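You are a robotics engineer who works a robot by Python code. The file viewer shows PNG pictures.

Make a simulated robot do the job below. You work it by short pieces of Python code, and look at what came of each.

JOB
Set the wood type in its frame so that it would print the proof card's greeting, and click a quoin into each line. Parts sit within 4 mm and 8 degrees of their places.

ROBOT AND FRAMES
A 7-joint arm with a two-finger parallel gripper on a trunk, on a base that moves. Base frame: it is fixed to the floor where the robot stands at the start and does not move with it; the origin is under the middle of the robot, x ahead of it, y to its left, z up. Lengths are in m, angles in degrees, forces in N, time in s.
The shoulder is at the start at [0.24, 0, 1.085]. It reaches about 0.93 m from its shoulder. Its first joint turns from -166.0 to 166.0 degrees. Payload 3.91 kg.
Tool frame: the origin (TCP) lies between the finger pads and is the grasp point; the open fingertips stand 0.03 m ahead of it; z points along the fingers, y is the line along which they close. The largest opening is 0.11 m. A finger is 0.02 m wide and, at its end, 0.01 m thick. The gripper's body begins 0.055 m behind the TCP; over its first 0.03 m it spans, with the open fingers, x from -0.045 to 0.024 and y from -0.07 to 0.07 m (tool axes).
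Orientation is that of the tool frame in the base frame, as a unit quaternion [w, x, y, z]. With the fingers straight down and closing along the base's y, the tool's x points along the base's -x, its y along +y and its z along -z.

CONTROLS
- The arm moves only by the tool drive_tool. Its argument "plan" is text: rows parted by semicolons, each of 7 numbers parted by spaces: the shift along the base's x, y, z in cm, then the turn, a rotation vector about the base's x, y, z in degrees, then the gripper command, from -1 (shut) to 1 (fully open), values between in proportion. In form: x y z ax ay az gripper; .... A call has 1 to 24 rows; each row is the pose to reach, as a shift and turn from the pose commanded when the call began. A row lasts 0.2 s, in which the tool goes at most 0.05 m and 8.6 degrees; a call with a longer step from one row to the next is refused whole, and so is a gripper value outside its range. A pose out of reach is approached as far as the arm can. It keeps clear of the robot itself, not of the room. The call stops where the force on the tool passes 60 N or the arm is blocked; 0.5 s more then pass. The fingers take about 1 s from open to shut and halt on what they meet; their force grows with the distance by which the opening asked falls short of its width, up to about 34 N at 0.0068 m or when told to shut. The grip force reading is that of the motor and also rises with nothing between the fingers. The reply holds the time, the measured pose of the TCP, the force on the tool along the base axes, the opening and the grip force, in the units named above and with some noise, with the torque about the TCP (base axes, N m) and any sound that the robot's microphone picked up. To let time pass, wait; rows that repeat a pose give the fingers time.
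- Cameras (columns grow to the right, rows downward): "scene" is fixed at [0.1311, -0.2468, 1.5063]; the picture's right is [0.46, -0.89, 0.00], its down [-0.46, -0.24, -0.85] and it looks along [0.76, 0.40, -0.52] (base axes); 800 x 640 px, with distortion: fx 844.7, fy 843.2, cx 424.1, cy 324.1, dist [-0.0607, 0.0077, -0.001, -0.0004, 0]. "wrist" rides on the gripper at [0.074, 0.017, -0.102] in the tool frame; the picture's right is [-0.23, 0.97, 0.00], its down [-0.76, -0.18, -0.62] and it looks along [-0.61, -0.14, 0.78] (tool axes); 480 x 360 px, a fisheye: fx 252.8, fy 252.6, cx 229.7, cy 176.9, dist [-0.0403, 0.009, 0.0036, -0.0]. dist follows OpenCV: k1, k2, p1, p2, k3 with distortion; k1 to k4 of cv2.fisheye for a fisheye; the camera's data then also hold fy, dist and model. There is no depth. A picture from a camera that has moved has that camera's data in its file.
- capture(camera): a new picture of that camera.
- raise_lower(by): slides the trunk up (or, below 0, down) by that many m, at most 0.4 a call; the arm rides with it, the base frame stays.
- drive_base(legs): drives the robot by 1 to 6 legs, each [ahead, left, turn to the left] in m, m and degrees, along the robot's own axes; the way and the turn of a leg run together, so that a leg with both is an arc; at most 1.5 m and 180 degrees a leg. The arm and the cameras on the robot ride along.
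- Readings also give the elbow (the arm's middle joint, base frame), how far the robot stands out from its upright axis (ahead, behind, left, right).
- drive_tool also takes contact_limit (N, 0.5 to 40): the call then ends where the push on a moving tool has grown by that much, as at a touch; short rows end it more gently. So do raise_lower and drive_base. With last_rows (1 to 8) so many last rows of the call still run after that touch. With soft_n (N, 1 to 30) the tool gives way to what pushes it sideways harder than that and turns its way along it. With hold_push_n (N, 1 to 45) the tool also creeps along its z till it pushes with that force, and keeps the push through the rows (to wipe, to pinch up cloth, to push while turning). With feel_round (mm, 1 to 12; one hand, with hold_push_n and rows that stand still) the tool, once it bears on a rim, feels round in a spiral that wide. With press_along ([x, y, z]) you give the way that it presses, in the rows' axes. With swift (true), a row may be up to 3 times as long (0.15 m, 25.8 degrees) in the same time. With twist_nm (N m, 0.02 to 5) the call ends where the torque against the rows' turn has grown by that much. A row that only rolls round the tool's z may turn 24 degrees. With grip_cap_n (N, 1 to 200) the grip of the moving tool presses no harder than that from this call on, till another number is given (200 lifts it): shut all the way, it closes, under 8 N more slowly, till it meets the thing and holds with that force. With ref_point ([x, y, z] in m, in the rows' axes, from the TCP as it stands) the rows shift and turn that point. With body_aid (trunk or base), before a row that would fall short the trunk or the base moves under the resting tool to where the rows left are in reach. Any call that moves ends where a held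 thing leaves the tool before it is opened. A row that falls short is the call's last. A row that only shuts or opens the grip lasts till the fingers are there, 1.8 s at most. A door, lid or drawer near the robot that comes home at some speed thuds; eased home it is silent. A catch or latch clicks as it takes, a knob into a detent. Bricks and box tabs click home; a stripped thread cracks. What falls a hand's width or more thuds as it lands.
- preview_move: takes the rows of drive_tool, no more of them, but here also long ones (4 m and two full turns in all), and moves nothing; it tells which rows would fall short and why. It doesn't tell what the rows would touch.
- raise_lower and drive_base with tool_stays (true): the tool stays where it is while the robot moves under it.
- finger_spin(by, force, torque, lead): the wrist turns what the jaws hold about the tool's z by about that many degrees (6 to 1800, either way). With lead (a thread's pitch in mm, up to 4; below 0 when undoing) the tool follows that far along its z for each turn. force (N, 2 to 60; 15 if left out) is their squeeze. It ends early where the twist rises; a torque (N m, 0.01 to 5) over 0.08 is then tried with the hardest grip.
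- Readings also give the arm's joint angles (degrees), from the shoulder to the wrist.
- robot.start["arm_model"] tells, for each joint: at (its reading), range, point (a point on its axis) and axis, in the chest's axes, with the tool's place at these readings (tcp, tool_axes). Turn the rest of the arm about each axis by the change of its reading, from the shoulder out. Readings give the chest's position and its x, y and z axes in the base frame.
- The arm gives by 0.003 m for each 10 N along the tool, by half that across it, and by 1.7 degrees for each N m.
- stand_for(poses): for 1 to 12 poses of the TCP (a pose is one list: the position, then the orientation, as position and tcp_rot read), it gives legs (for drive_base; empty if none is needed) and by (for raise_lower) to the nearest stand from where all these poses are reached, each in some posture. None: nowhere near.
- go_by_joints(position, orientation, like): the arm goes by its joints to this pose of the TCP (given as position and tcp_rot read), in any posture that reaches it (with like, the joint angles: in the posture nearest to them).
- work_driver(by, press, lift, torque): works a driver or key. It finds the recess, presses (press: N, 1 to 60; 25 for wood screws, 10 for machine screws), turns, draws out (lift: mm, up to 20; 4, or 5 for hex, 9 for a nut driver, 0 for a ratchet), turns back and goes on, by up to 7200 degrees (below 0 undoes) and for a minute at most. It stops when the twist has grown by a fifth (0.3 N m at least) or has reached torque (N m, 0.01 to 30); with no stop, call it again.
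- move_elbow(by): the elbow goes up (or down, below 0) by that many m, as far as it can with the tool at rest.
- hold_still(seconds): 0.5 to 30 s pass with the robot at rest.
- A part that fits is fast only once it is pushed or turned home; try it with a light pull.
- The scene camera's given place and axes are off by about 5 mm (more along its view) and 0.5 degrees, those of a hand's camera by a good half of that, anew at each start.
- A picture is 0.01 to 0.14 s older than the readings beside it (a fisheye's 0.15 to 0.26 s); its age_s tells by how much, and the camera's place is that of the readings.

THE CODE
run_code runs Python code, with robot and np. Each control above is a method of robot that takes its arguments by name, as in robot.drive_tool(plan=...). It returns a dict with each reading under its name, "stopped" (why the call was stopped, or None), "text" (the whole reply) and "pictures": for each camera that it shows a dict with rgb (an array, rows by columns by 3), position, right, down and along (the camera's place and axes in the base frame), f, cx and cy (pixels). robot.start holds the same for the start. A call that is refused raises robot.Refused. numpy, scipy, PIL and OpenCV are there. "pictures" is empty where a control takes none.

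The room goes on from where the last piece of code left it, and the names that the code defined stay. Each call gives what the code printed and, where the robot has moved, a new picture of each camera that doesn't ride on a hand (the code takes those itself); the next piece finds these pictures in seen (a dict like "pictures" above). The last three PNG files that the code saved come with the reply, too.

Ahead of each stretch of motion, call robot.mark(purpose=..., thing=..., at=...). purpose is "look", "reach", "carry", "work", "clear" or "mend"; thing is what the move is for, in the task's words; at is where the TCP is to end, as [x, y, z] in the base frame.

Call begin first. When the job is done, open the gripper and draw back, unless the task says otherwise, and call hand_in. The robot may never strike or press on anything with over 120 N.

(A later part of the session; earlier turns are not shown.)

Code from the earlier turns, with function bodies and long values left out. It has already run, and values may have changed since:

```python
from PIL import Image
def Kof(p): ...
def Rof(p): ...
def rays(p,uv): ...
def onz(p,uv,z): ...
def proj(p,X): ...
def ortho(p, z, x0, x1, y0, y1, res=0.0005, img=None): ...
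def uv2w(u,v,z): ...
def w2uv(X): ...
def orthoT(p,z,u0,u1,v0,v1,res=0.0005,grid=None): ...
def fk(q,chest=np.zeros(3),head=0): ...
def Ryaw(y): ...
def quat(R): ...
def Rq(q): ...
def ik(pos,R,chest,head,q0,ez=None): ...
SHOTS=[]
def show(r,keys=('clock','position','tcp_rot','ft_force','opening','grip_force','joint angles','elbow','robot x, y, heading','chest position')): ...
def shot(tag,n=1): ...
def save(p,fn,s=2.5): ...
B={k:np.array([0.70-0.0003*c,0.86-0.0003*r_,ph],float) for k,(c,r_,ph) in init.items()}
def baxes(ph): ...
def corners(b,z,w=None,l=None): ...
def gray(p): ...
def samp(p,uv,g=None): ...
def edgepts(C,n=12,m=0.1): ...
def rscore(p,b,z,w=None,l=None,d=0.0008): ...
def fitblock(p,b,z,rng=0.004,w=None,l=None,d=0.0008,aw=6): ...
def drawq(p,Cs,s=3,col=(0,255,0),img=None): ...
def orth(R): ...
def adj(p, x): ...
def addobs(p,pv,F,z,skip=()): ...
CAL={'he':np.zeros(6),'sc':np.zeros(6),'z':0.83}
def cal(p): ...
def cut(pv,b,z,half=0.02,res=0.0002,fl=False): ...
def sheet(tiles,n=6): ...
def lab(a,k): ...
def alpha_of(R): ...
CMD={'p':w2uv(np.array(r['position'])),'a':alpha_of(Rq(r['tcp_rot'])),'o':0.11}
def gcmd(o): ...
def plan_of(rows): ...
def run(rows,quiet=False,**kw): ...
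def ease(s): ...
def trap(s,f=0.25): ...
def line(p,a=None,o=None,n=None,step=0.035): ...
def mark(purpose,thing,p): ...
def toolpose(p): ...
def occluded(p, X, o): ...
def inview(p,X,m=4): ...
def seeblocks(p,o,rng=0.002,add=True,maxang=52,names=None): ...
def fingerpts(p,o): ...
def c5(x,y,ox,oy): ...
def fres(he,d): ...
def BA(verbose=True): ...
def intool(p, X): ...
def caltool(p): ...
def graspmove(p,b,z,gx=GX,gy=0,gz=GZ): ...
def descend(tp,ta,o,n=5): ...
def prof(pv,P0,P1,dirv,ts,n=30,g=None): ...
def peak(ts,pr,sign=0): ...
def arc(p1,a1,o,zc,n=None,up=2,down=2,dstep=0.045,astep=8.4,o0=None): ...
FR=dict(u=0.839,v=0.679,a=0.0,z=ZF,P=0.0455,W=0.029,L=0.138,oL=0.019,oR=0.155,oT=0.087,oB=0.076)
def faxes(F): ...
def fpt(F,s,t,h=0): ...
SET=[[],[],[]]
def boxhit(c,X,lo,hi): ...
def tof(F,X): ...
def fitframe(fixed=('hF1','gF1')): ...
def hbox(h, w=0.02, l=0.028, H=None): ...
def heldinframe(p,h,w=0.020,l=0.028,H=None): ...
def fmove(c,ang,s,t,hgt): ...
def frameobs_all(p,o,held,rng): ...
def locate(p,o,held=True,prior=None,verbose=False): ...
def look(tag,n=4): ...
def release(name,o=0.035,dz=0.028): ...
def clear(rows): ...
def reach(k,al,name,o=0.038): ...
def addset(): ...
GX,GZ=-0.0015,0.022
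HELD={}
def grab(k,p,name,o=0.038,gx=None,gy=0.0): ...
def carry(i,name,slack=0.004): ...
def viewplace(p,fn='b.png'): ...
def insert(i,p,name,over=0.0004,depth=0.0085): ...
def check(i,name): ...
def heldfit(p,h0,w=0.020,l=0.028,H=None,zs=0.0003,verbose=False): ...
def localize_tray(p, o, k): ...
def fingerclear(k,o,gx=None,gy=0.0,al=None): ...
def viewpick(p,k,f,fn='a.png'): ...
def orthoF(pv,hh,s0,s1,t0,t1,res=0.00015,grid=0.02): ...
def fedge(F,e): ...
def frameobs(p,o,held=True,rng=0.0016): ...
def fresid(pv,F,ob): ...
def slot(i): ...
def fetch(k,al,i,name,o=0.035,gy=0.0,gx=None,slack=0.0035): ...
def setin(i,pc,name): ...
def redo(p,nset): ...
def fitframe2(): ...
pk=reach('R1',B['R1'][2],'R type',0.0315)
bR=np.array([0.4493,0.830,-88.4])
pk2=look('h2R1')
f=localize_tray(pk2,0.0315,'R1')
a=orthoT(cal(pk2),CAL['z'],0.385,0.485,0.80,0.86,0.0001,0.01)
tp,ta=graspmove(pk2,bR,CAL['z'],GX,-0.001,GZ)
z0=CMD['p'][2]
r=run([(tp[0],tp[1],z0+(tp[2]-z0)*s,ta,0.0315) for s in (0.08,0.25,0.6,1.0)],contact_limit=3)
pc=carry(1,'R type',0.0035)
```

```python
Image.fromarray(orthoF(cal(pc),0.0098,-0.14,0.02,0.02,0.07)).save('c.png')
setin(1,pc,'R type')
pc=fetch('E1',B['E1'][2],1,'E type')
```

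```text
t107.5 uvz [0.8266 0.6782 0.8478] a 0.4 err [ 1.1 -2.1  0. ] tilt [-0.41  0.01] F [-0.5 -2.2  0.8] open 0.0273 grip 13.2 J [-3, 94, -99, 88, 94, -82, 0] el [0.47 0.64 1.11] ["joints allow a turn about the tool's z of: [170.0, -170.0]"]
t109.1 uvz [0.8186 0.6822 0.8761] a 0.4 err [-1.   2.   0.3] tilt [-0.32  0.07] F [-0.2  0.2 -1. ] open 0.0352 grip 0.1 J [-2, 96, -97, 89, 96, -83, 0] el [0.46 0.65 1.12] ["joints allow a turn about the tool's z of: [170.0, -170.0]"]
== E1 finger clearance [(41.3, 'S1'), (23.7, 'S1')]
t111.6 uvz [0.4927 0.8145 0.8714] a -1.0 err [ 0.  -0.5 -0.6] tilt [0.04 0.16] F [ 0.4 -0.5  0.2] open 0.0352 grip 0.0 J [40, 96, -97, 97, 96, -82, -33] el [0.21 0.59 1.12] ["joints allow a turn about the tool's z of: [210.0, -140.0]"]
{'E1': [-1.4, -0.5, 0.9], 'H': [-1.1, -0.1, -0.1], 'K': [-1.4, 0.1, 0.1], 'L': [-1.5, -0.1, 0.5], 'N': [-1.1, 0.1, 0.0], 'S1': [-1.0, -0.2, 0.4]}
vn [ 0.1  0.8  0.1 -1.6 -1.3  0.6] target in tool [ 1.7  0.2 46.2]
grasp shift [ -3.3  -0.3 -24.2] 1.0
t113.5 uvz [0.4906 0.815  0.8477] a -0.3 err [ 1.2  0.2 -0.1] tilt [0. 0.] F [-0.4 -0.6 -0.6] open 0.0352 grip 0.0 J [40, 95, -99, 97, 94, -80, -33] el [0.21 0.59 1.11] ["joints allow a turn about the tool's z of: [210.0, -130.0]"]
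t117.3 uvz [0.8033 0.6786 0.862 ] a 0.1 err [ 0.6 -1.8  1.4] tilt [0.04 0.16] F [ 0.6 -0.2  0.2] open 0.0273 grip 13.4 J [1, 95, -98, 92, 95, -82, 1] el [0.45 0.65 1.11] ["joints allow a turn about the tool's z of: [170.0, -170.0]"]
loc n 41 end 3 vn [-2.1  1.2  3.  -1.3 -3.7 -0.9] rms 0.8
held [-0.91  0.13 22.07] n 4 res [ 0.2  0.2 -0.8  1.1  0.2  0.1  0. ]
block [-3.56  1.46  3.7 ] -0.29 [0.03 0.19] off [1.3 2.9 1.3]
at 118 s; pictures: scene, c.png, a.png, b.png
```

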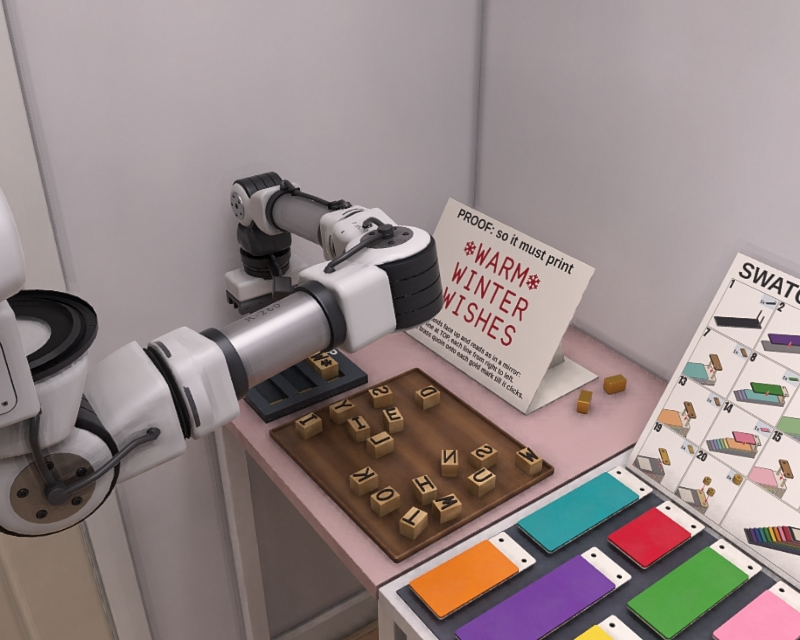

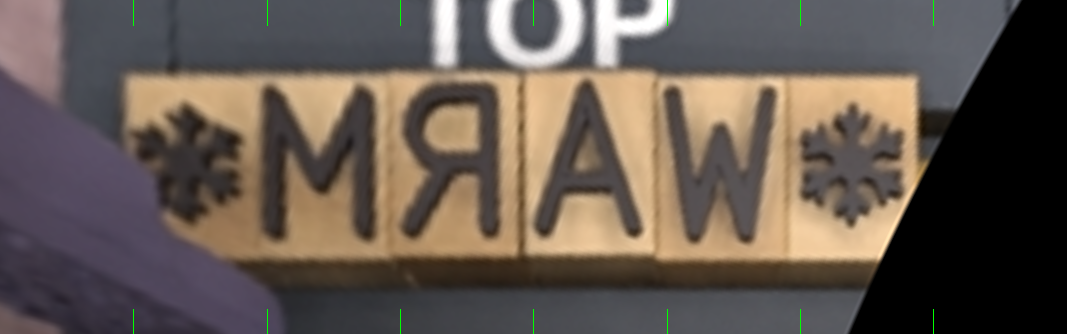

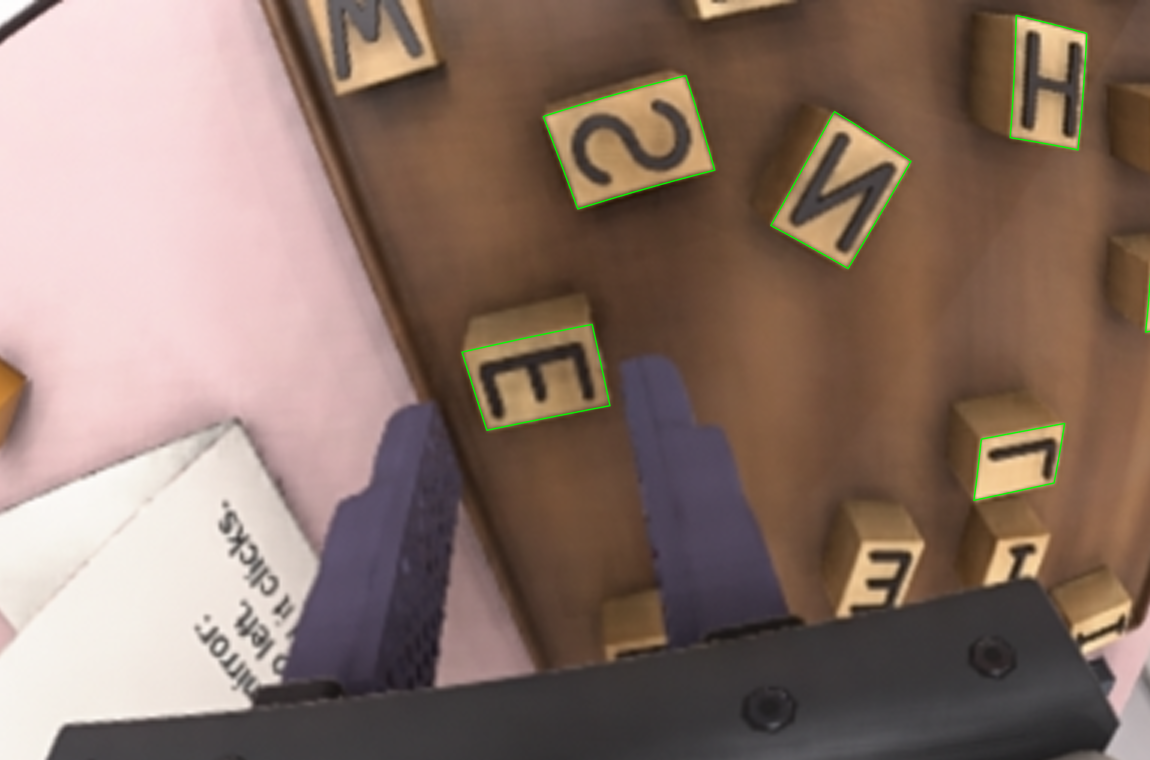

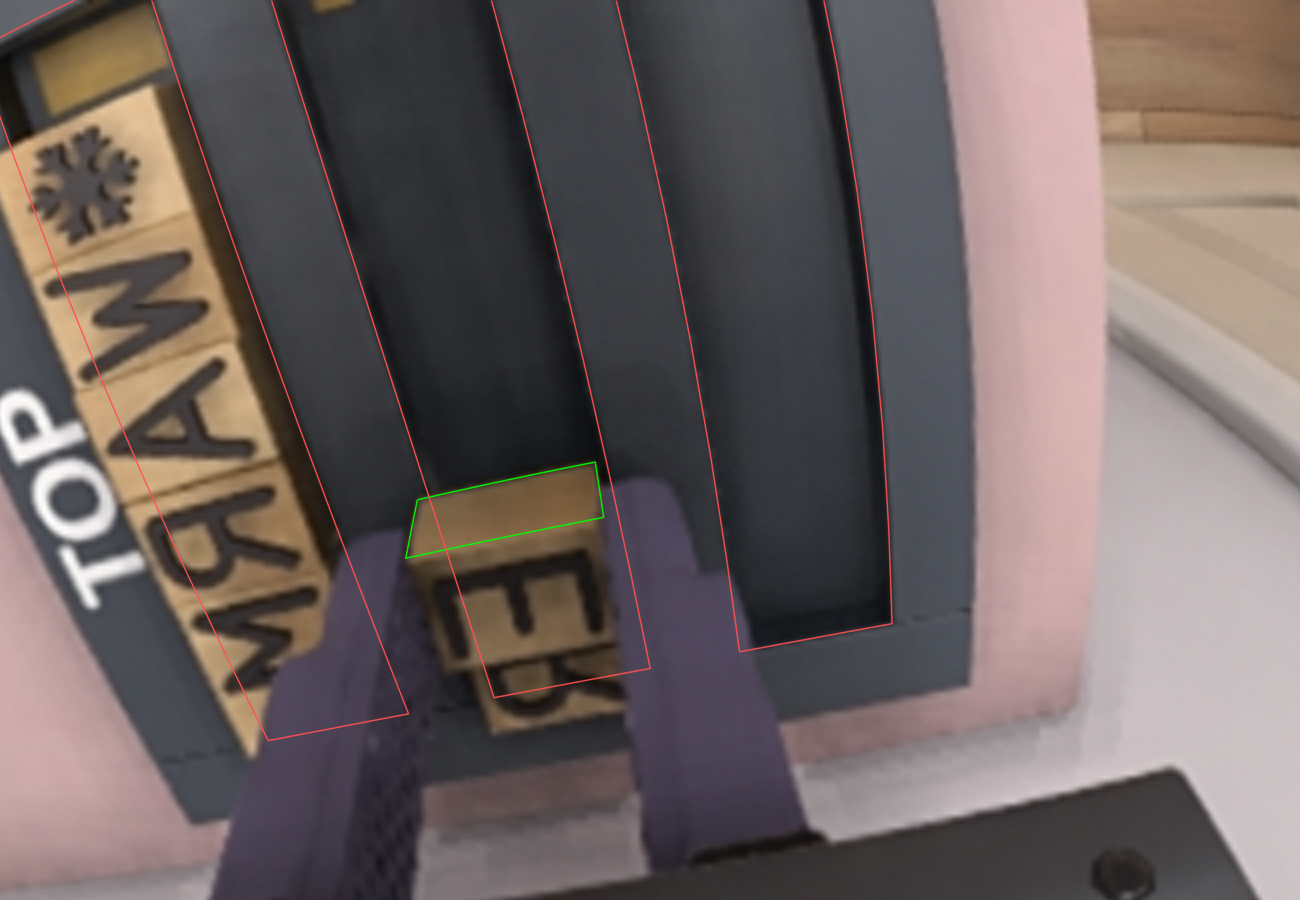

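```python
setin(1,pc,'E type')
pc=fetch('T',B['T'][2],1,'T type'); setin(1,pc,'T type')
```

```text
t119.7 uvz [0.8063 0.6775 0.8496] a 0.4 err [ 0.1 -1.4  1.5] tilt [0.13 0.22] F [-0.6  0.5  0.7] open 0.0273 grip 12.6 J [0, 94, -99, 92, 94, -81, 0] el [0.45 0.65 1.11] ["joints allow a turn about the tool's z of: [170.0, -170.0]"]
t121.4 uvz [0.8021 0.6772 0.8764] a 0.4 err [ 2.  -1.7  0.3] tilt [0.13 0.22] F [ 0.2 -1.  -0.7] open 0.0351 grip 0.1 J [2, 97, -97, 93, 96, -83, 0] el [0.44 0.65 1.13] ["joints allow a turn about the tool's z of: [170.0, -170.0]"]
== T finger clearance [(32.5, 'O'), (2.4, 'W3')]
t124.5 uvz [0.4059 0.6468 0.8719] a -160.3 err [ 0.  -0.8 -0.1] tilt [-0.06 -0.15] F [-0.7 -0.1  1.3] open 0.0351 grip 0.0 J [66, 108, -100, 132, 98, -71, 134] el [0.12 0.47 1.19] ["joints allow a turn about the tool's z of: [40.0, -300.0]"]
{'H': [-1.3, -2.5, -0.0], 'N': [-1.4, -2.7, 0.4], 'O': [-1.7, -2.0, 0.3], 'S1': [-1.2, -3.3, 0.4], 'T': [-1.1, -2.0, 0.2], 'U': [-1.0, -2.9, -0.8]}
vn [ 2.  -0.4 -1.7  0.5  0.7  1.6] target in tool [-1.4 -3.  46.9]
grasp shift [ -0.8  -2.8 -24.9] -0.1
t126.5 uvz [0.4061 0.6445 0.8487] a -160.1 err [ 1.1 -0.3  1.6] tilt [-0.13 -0.3 ] F [ 0.4  0.2 -1.1] open 0.0351 grip 0.0 J [65, 106, -104, 132, 94, -69, 135] el [0.12 0.47 1.18] ["joints allow a turn about the tool's z of: [40.0, -300.0]"]
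t131.4 uvz [0.7838 0.6787 0.8622] a 0.2 err [ 1.3 -0.3  1.4] tilt [-0.16  0.04] F [ 0.   0.3 -0.6] open 0.0273 grip 12.6 J [4, 96, -98, 96, 95, -82, 1] el [0.43 0.65 1.12] ["joints allow a turn about the tool's z of: [170.0, -170.0]"]
loc n 44 end 4 vn [-3.4  1.   0.8 -0.3 -1.7 -2.4] rms 1.07
held [-1.13  0.19 22.08] n 4 res [ 0.5 -0.  -1.2  2.   0.3  0.1  0. ]
block [-3.1   0.12  4.21] -0.15 [-0.13  0.03] off [2.2 3.2 1.6]
t133.7 uvz [0.783  0.6785 0.8493] a 0.0 err [-2.6 -0.3  1.5] tilt [-0.16  0.04] F [ 0.6 -0.2  0.9] open 0.0273 grip 12.9 J [4, 95, -99, 96, 94, -81, 1] el [0.42 0.65 1.11] ["joints allow a turn about the tool's z of: [170.0, -170.0]", "stopped in row 7: the force on the tool changed by as much as was asked; the commanded pose now lies on the row's line, as far along as the tool got"]
seated [-3.75 -0.3  -8.17] -0.24 F [-0.6  0.6  2.3] h [-1.1  0.1 22.2  0. ]
Traceback (most recent call last):
  File "code49", line 3, in <module>
    pc=fetch('T',B['T'][2],1,'T type'); setin(1,pc,'T type')
                                        ~~~~~^^^^^^^^^^^^^^^
  File "code40", line 16, in setin
    ps,c=check(i,name); viewplace(ps); raise RuntimeError('stopped')
                                       ^^^^^^^^^^^^^^^^^^^^^^^^^^^^^
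RuntimeError: stopped
at 134 s; pictures: scene, a.png, b.png
```

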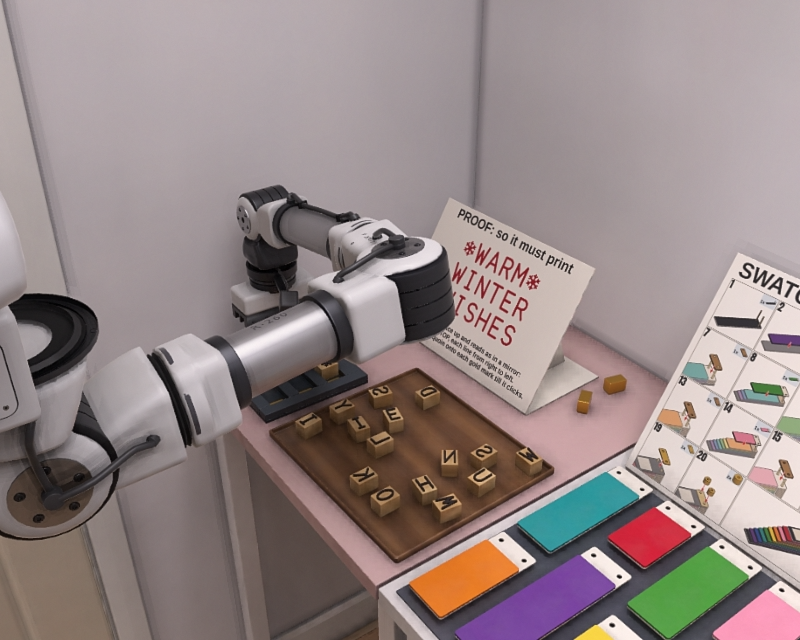

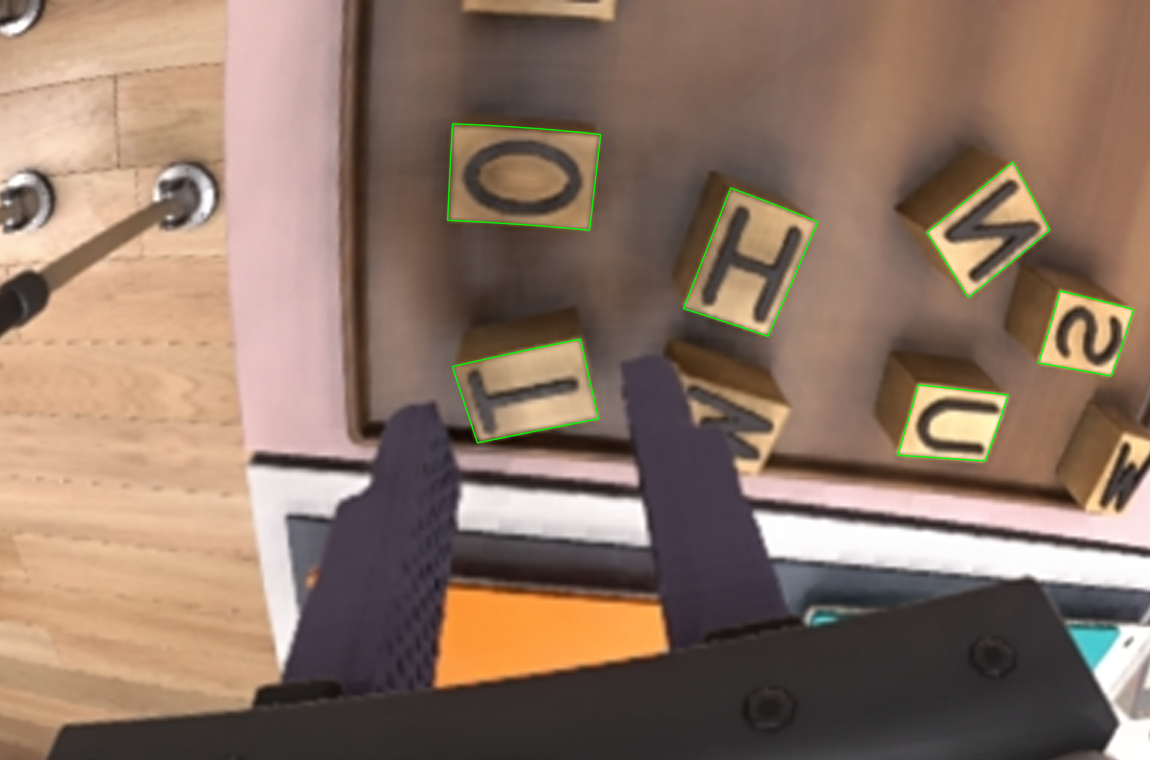

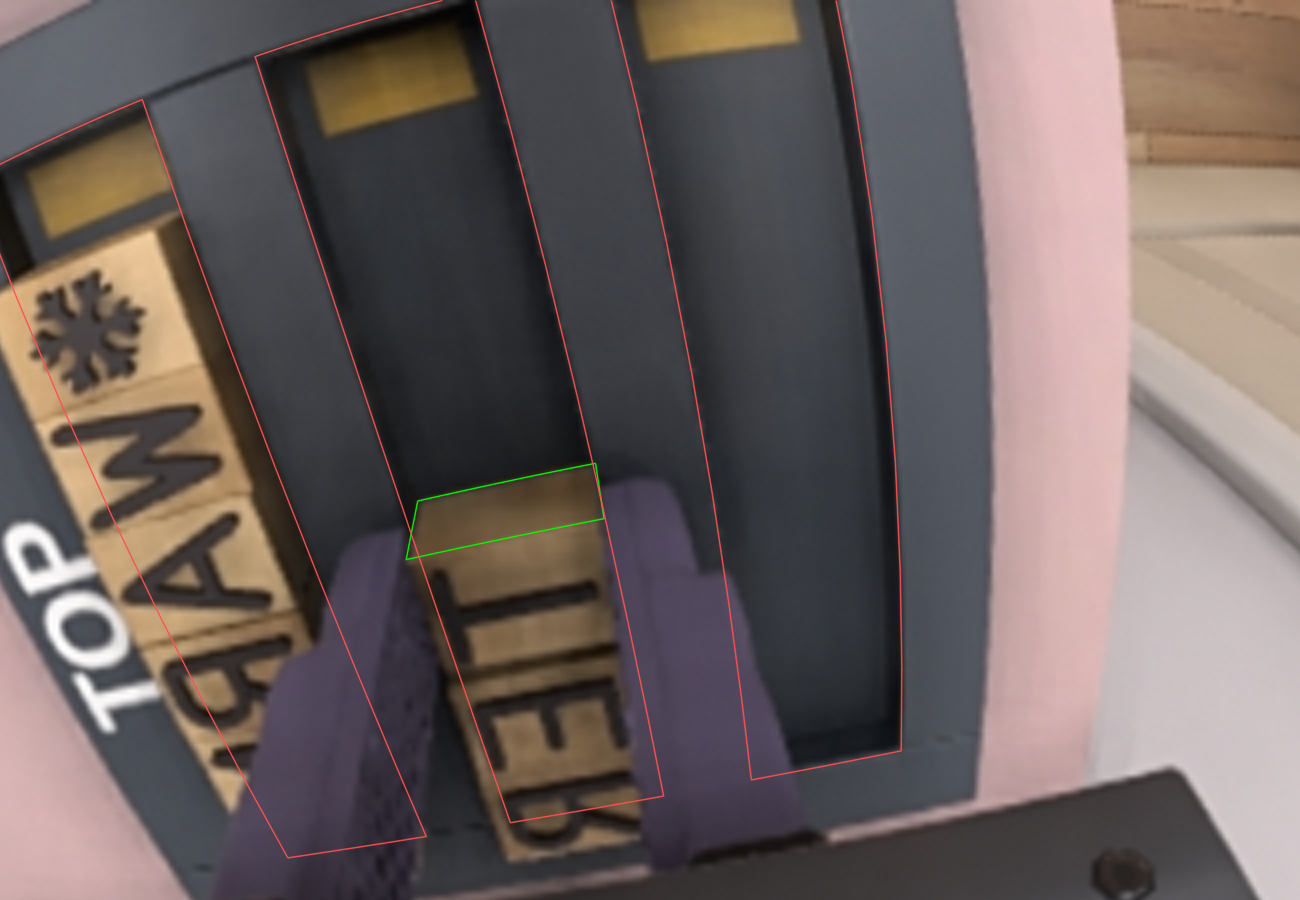

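```python
def finish(i,c,name):
    tp=CMD['p']+[slot(i)-c[0]-0.0003,FR['P']*(1-i)-c[1],0.0007]
    mark('carry',name,tp)
    r=run([(*((CMD['p']+tp)/2+[0,0,0.0003]),CMD['a'],0.0),(*tp,CMD['a'],0.0)],contact_limit=4)
    SET[i].append(slot(i)); release(name)
c,ang,_=heldinframe(SHOTS[-1],HELD['h']); finish(1,c,'T type')
def insert(i,p,name,over=0.0,depth=0.0082):
    c,ang,tl=heldinframe(p,HELD['h']); t=FR['P']*(1-i); s1=slot(i); s0=c[0]
    if s0>s1-0.002: s0=s1-0.003
    way=[(s0,0.002),(s0,0.0005),(s0,-0.002),(s0+0.0003,-0.005),((s0+s1)/2,-0.007),(s1+over,-depth)]
    rows=[]
    for s,hh in way:
        tp,ta=fmove(c,ang,s,t,hh); rows.append((*tp,ta,0.0))
    mark('carry',name,rows[-1][:3])
    return run(rows,contact_limit=4.5),rows
def setin(i,pc,name):
    c,ang,tl=heldinframe(pc,HELD['h'])
    assert abs(c[1]-FR['P']*(1-i))<0.003 and abs(ang)<2 and abs(c[2]-0.004)<0.003 and -0.007<c[0]-slot(i)<0
    r,rows=insert(i,pc,name)
    if r['stopped']:
        ps,c=check(i,name); viewplace(ps); raise RuntimeError('stopped')
    SET[i].append(slot(i)); release(name)
def slot(i): return -0.0096-0.0197*len(SET[i])
pc=fetch('N',B['N'][2],1,'N type')
```

```text
t135.0 uvz [0.7862 0.6792 0.8489] a 0.0 err [-0.2  0.3 -1.1] tilt [-0.16  0.04] F [-0.4 -0.4 -0.5] open 0.0273 grip 13.0 J [4, 95, -99, 95, 94, -81, 1] el [0.43 0.65 1.11] ["joints allow a turn about the tool's z of: [170.0, -170.0]"]
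t136.4 uvz [0.7813 0.677  0.8774] a 0.4 err [ 0.9 -1.8 -0.6] tilt [-0.06  0.1 ] F [ 0.  -0.4  1. ] open 0.0350 grip 0.1 J [5, 96, -96, 96, 96, -83, 1] el [0.42 0.65 1.12] ["joints allow a turn about the tool's z of: [170.0, -170.0]"]
== N finger clearance [(16.6, 'S1'), (12.5, 'U')]
t138.7 uvz [0.4632 0.7443 0.8721] a 53.3 err [-0.4  0.1  0.1] tilt [0.32 0.26] F [-0.9  1.   0.4] open 0.0350 grip 0.1 J [50, 96, -95, 113, 94, -82, -81] el [0.16 0.54 1.12] ["joints allow a turn about the tool's z of: [260.0, -90.0]"]
{'D': [-3.4, 0.5, -0.6], 'S1': [-1.7, 0.5, -0.0], 'U': [-1.3, 1.0, -0.6], 'W3': [-1.2, 1.4, 0.3]}
vn [-0.2  1.7 -0.3 -1.5 -0.7 -1.1] target in tool [ 0.5  3.2 46.5]
grasp shift [ -3.6  -0.1 -24.5] -0.7
t140.7 uvz [0.461  0.7429 0.8459] a 52.8 err [ 1.  -1.1 -1.6] tilt [0.33 0.15] F [-0.8  0.3  0. ] open 0.0350 grip 0.1 J [51, 94, -98, 113, 91, -81, -80] el [0.16 0.55 1.1 ] ["joints allow a turn about the tool's z of: [250.0, -90.0]"]
t144.5 uvz [0.7626 0.678  0.8599] a 0.7 err [ 0.5 -0.7 -0.6] tilt [-0.16  0.04] F [-0.4 -0.  -0.3] open 0.0271 grip 13.5 J [8, 96, -97, 99, 94, -82, 0] el [0.4  0.65 1.11] ["joints allow a turn about the tool's z of: [170.0, -170.0]"]
loc n 39 end 4 vn [-2.6  1.5 -0.2 -0.6  0.7 -1.2] rms 1.1
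held [-0.22  0.18 22.04] n 4 res [-0.2  0.5 -0.4  0.5  0.1  0.3  0. ]
block [-4.77  0.48  2.29] 0.46 [-0.07 -0.03] off [ 2.2  3.8 -0.1]
at 145 s; pictures: scene, a.png, b.png
```

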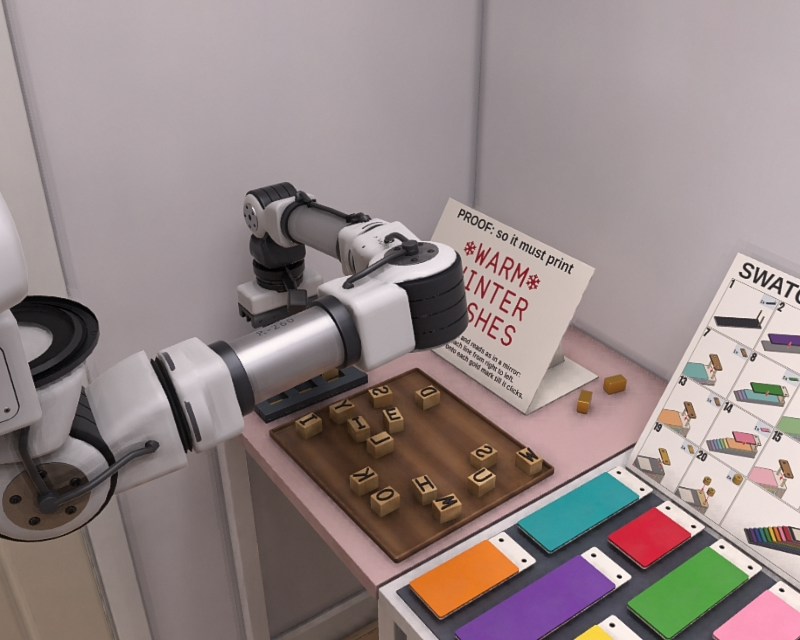

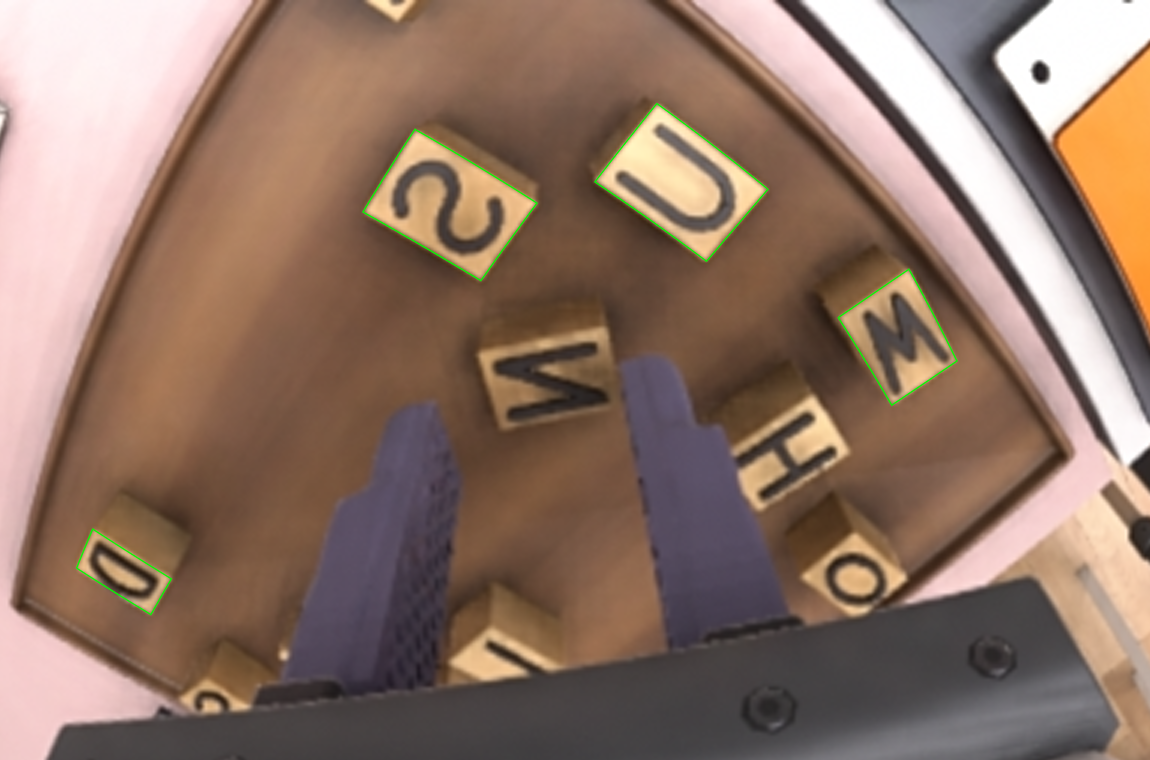

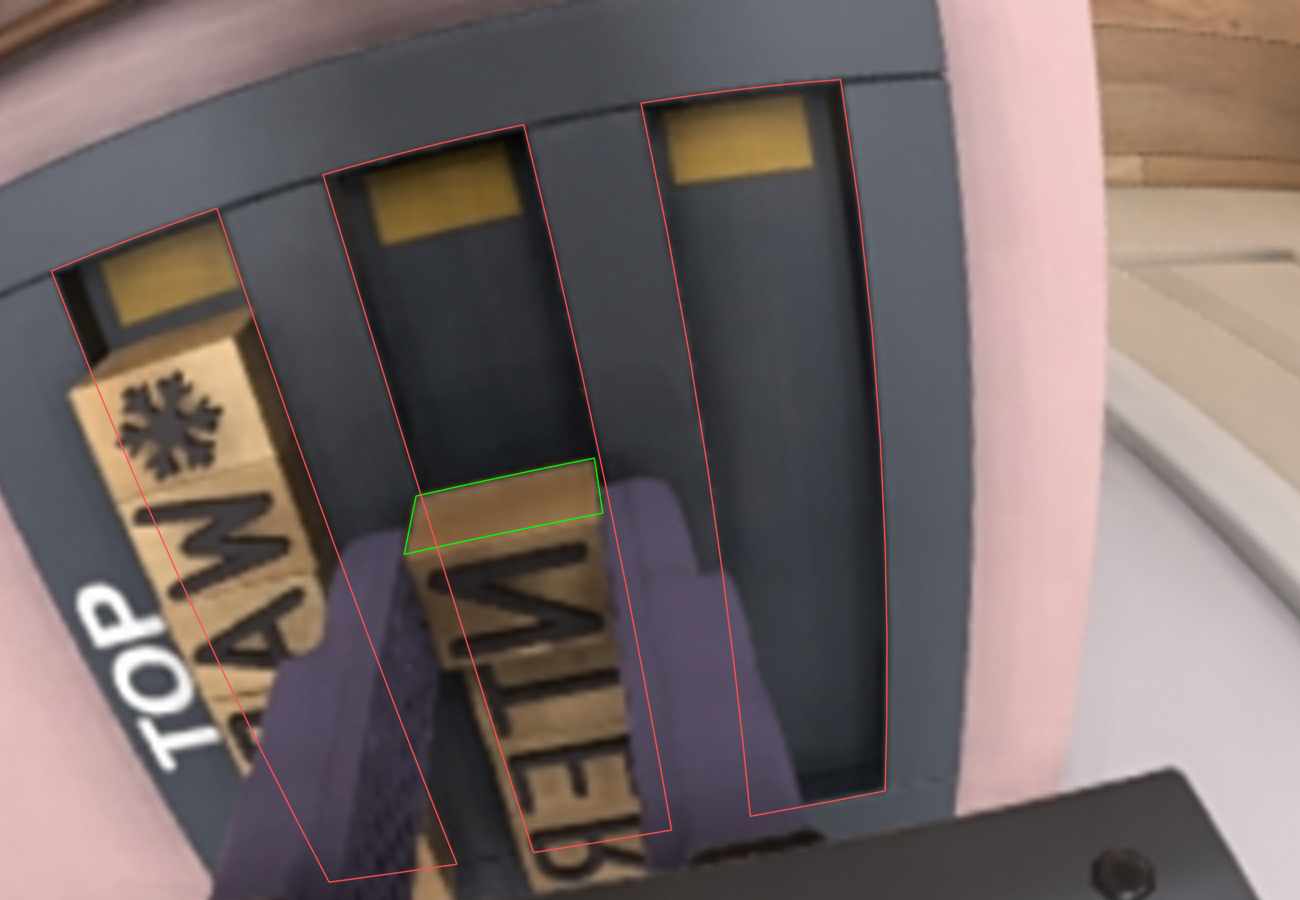

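```python
setin(1,pc,'N type')
pc=fetch('I1',B['I1'][2],1,'I type'); setin(1,pc,'I type')
```

```text
t146.6 uvz [0.7663 0.6783 0.8494] a 0.3 err [-0.6  0.  -0.6] tilt [-0.22  0.13] F [-0.9  2.1  0.3] open 0.0271 grip 13.4 J [7, 95, -98, 98, 93, -82, 1] el [0.41 0.65 1.1 ] ["joints allow a turn about the tool's z of: [170.0, -170.0]"]
t148.4 uvz [0.7618 0.6787 0.8773] a 0.3 err [ 1.   0.4 -0.7] tilt [-0.12  0.19] F [-1.  -0.2  0.3] open 0.0355 grip 0.0 J [8, 96, -96, 99, 95, -83, 1] el [0.41 0.65 1.12] ["joints allow a turn about the tool's z of: [180.0, -170.0]"]
== I1 finger clearance [(5.2, 'Y'), (3.1, 'L')]
t150.2 uvz [0.5865 0.6878 0.8688] a 82.4 err [ 2.  -1.8 -3.2] tilt [ 0.09 -0.13] F [-0.4  0.8  0.7] open 0.0355 grip 0.1 J [36, 95, -95, 118, 92, -83, -91] el [0.24 0.6  1.12] ["joints allow a turn about the tool's z of: [270.0, -80.0]"]
{'E2': [-0.5, -1.0, -0.2], 'H': [-0.7, -0.8, 0.5], 'K': [-0.5, -1.1, 0.1], 'L': [-0.3, -0.8, 0.9], 'O': [-1.0, -1.0, 1.8], 'S2': [-0.4, -1.3, 0.3]}
vn [-0.4 -0.5 -0.5  1.  -2.9  0.7] target in tool [-0.6  1.8 45.1]
grasp shift [ -1.9   0.8 -23.1] 0.1
t152.2 uvz [0.5822 0.6888 0.8486] a 82.1 err [-0.4 -1.6 -0.3] tilt [0.13 0.1 ] F [-1.  -0.3  0.2] open 0.0355 grip 0.0 J [36, 94, -97, 117, 90, -82, -91] el [0.24 0.6  1.1 ] ["joints allow a turn about the tool's z of: [260.0, -80.0]"]
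t155.6 uvz [0.7438 0.6763 0.861 ] a 0.8 err [ 1.5 -1.9 -1.2] tilt [0.02 0.41] F [ 0.3  0.2 -0.3] open 0.0273 grip 12.5 J [11, 96, -97, 102, 94, -82, 1] el [0.39 0.65 1.11] ["joints allow a turn about the tool's z of: [180.0, -170.0]"]
loc n 31 end 4 vn [-3.4  0.9  1.2 -0.9  0.1  0.2] rms 1.19
held [-1.6   0.25 22.04] n 4 res [-0.1  0.4 -0.5  0.6  0.1 -0.   0.1]
block [-1.8  -1.94  3.74] 0.56 [0.06 0.21] off [ 3.8  2.  -0.3]
t157.6 uvz [0.7454 0.679  0.8493] a 0.4 err [ 1.2 -1.1 -1. ] tilt [-0.02  0.26] F [-0.4 -1.6 -0.1] open 0.0273 grip 12.8 J [10, 95, -99, 101, 93, -81, 1] el [0.39 0.65 1.11] ["joints allow a turn about the tool's z of: [170.0, -170.0]"]
t159.5 uvz [0.7376 0.6788 0.8767] a 0.3 err [-0.5 -1.2 -1.6] tilt [-0.12  0.19] F [-0.6  0.1  0.2] open 0.0354 grip 0.1 J [12, 96, -96, 103, 95, -83, 0] el [0.38 0.65 1.12] ["joints allow a turn about the tool's z of: [180.0, -170.0]"]
at 160 s; pictures: scene, a.png, b.png
```

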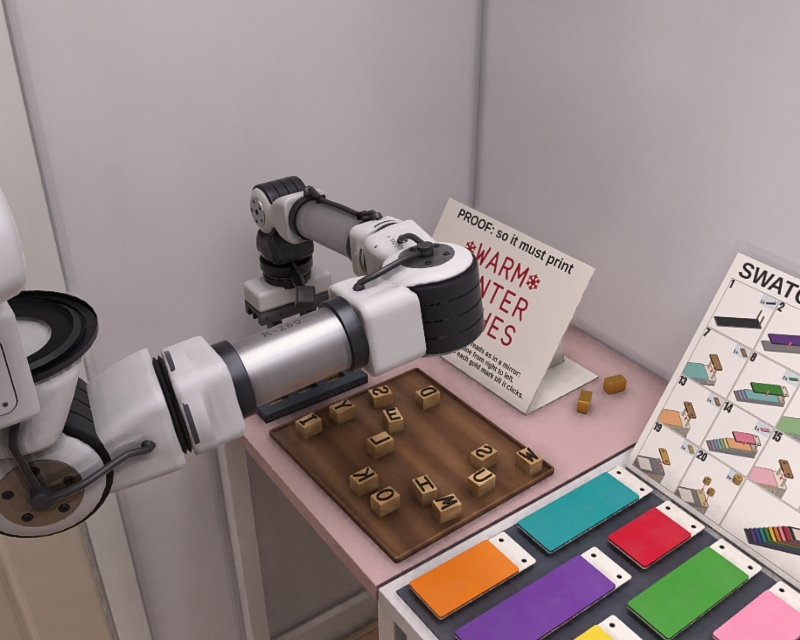

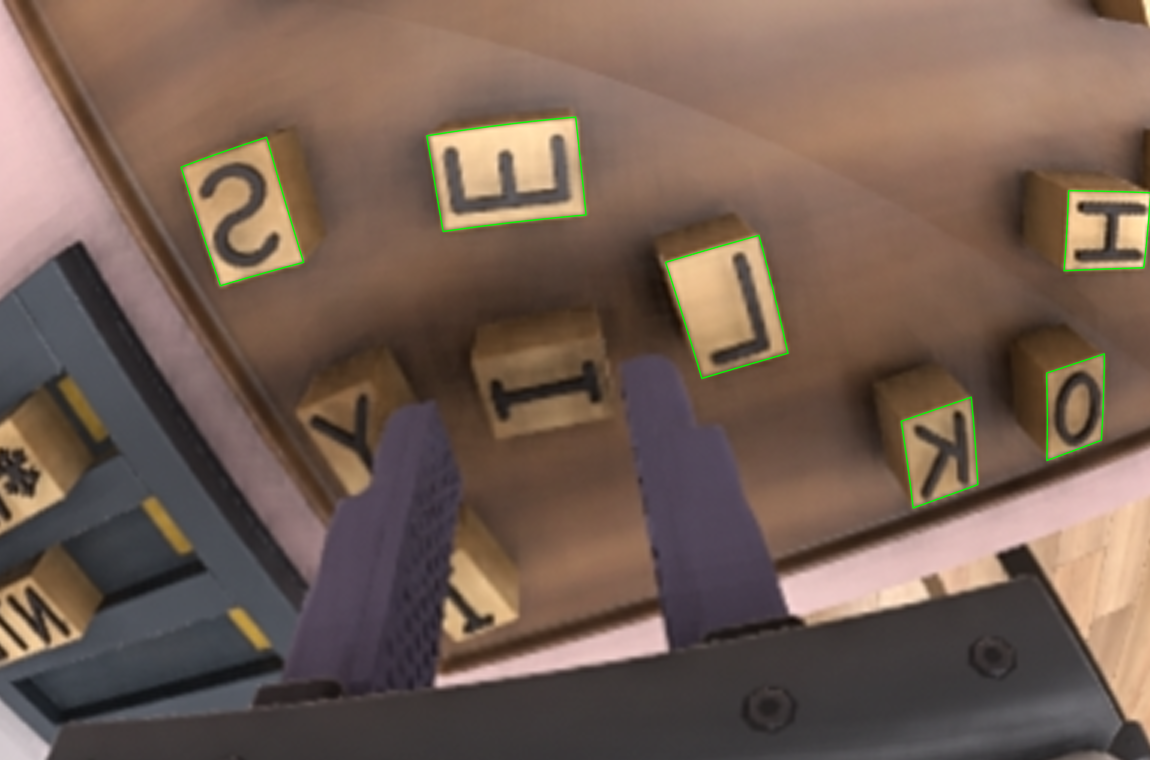

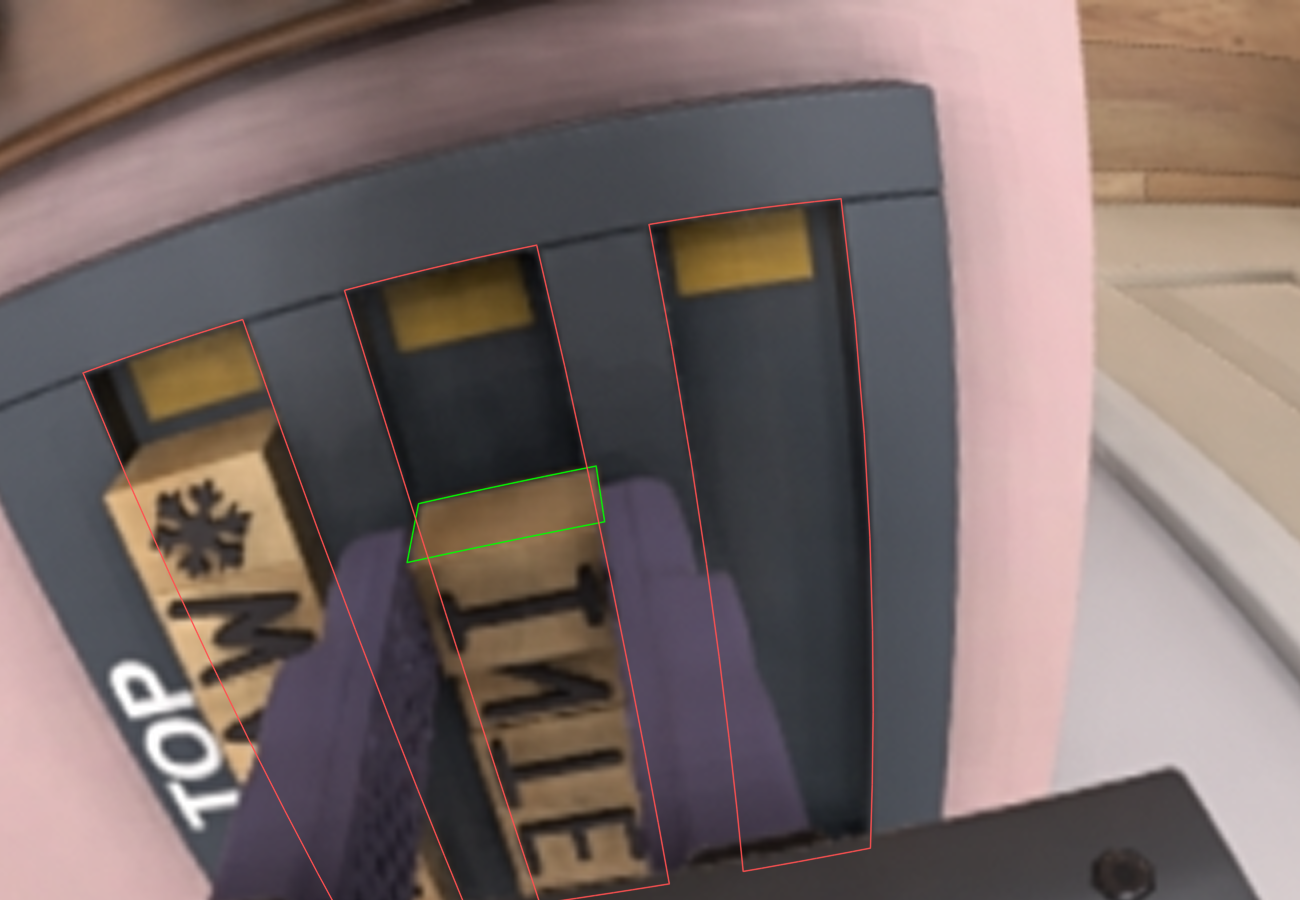

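```python
al=B['W3'][2]-360
print(robot.preview_move(plan=plan_of(arc([B['W3'][0],B['W3'][1],0.872],al,0.035,0.882,up=0,astep=15)))['text'])
CAL['off']=np.array([0.003,0.0028,0.0])
pc=fetch('W3',al,1,'W type',slack=0.004)
```

```text
every row is in reach
== W3 finger clearance [(13.3, 'H'), (17.5, 'U')]
t163.2 uvz [0.4033 0.6908 0.8712] a -188.2 err [ 0.7 -1.8 -0.8] tilt [ 0.16 -0.03] F [-0.3 -0.4 -0.2] open 0.0354 grip 0.0 J [62, 108, -101, 123, 99, -71, 157] el [0.13 0.48 1.19] ["joints allow a turn about the tool's z of: [20.0, -330.0]"]
{'H': [-2.0, -0.8, 0.5], 'K': [-2.6, -0.5, -0.5], 'O': [-2.3, -0.4, 1.0], 'S1': [-1.9, -1.7, 0.3], 'U': [-1.7, -1.2, -0.4], 'W1': [-1.3, -1.6, -0.4], 'W3': [-1.6, -0.7, 0.8]}
vn [ 0.2 -1.  -2.3  1.3 -1.2  1.7] target in tool [-3.3 -1.  45.6]
grasp shift [ -1.4  -1.1 -23.6] 0.2
t165.1 uvz [0.4006 0.6913 0.848 ] a -188.2 err [-0.6 -0.3 -0.4] tilt [ 0.16 -0.03] F [0.6 0.1 0.3] open 0.0354 grip 0.1 J [61, 106, -105, 123, 96, -69, 158] el [0.13 0.49 1.18] ["joints allow a turn about the tool's z of: [20.0, -330.0]"]
t170.3 uvz [0.7218 0.6791 0.8612] a 0.7 err [ 0.5 -0.2 -0.9] tilt [-0.22  0.13] F [-0.5  0.9 -0.2] open 0.0273 grip 12.5 J [14, 96, -98, 105, 94, -81, 0] el [0.37 0.64 1.12] ["joints allow a turn about the tool's z of: [180.0, -170.0]"]
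loc n 31 end 15 vn [-2.8  1.8  0.8 -2.6  2.2  4.5] rms 0.78
held [-0.6   0.17 22.07] n 4 res [ 0.3  0.1 -0.8  1.   0.2  0.2  0. ]
block [-5.24  0.28  3.79] 0.11 [-0.04 -0.25] off [ 2.7  3.4 -0.1]
at 171 s; pictures: scene, a.png, b.png
```

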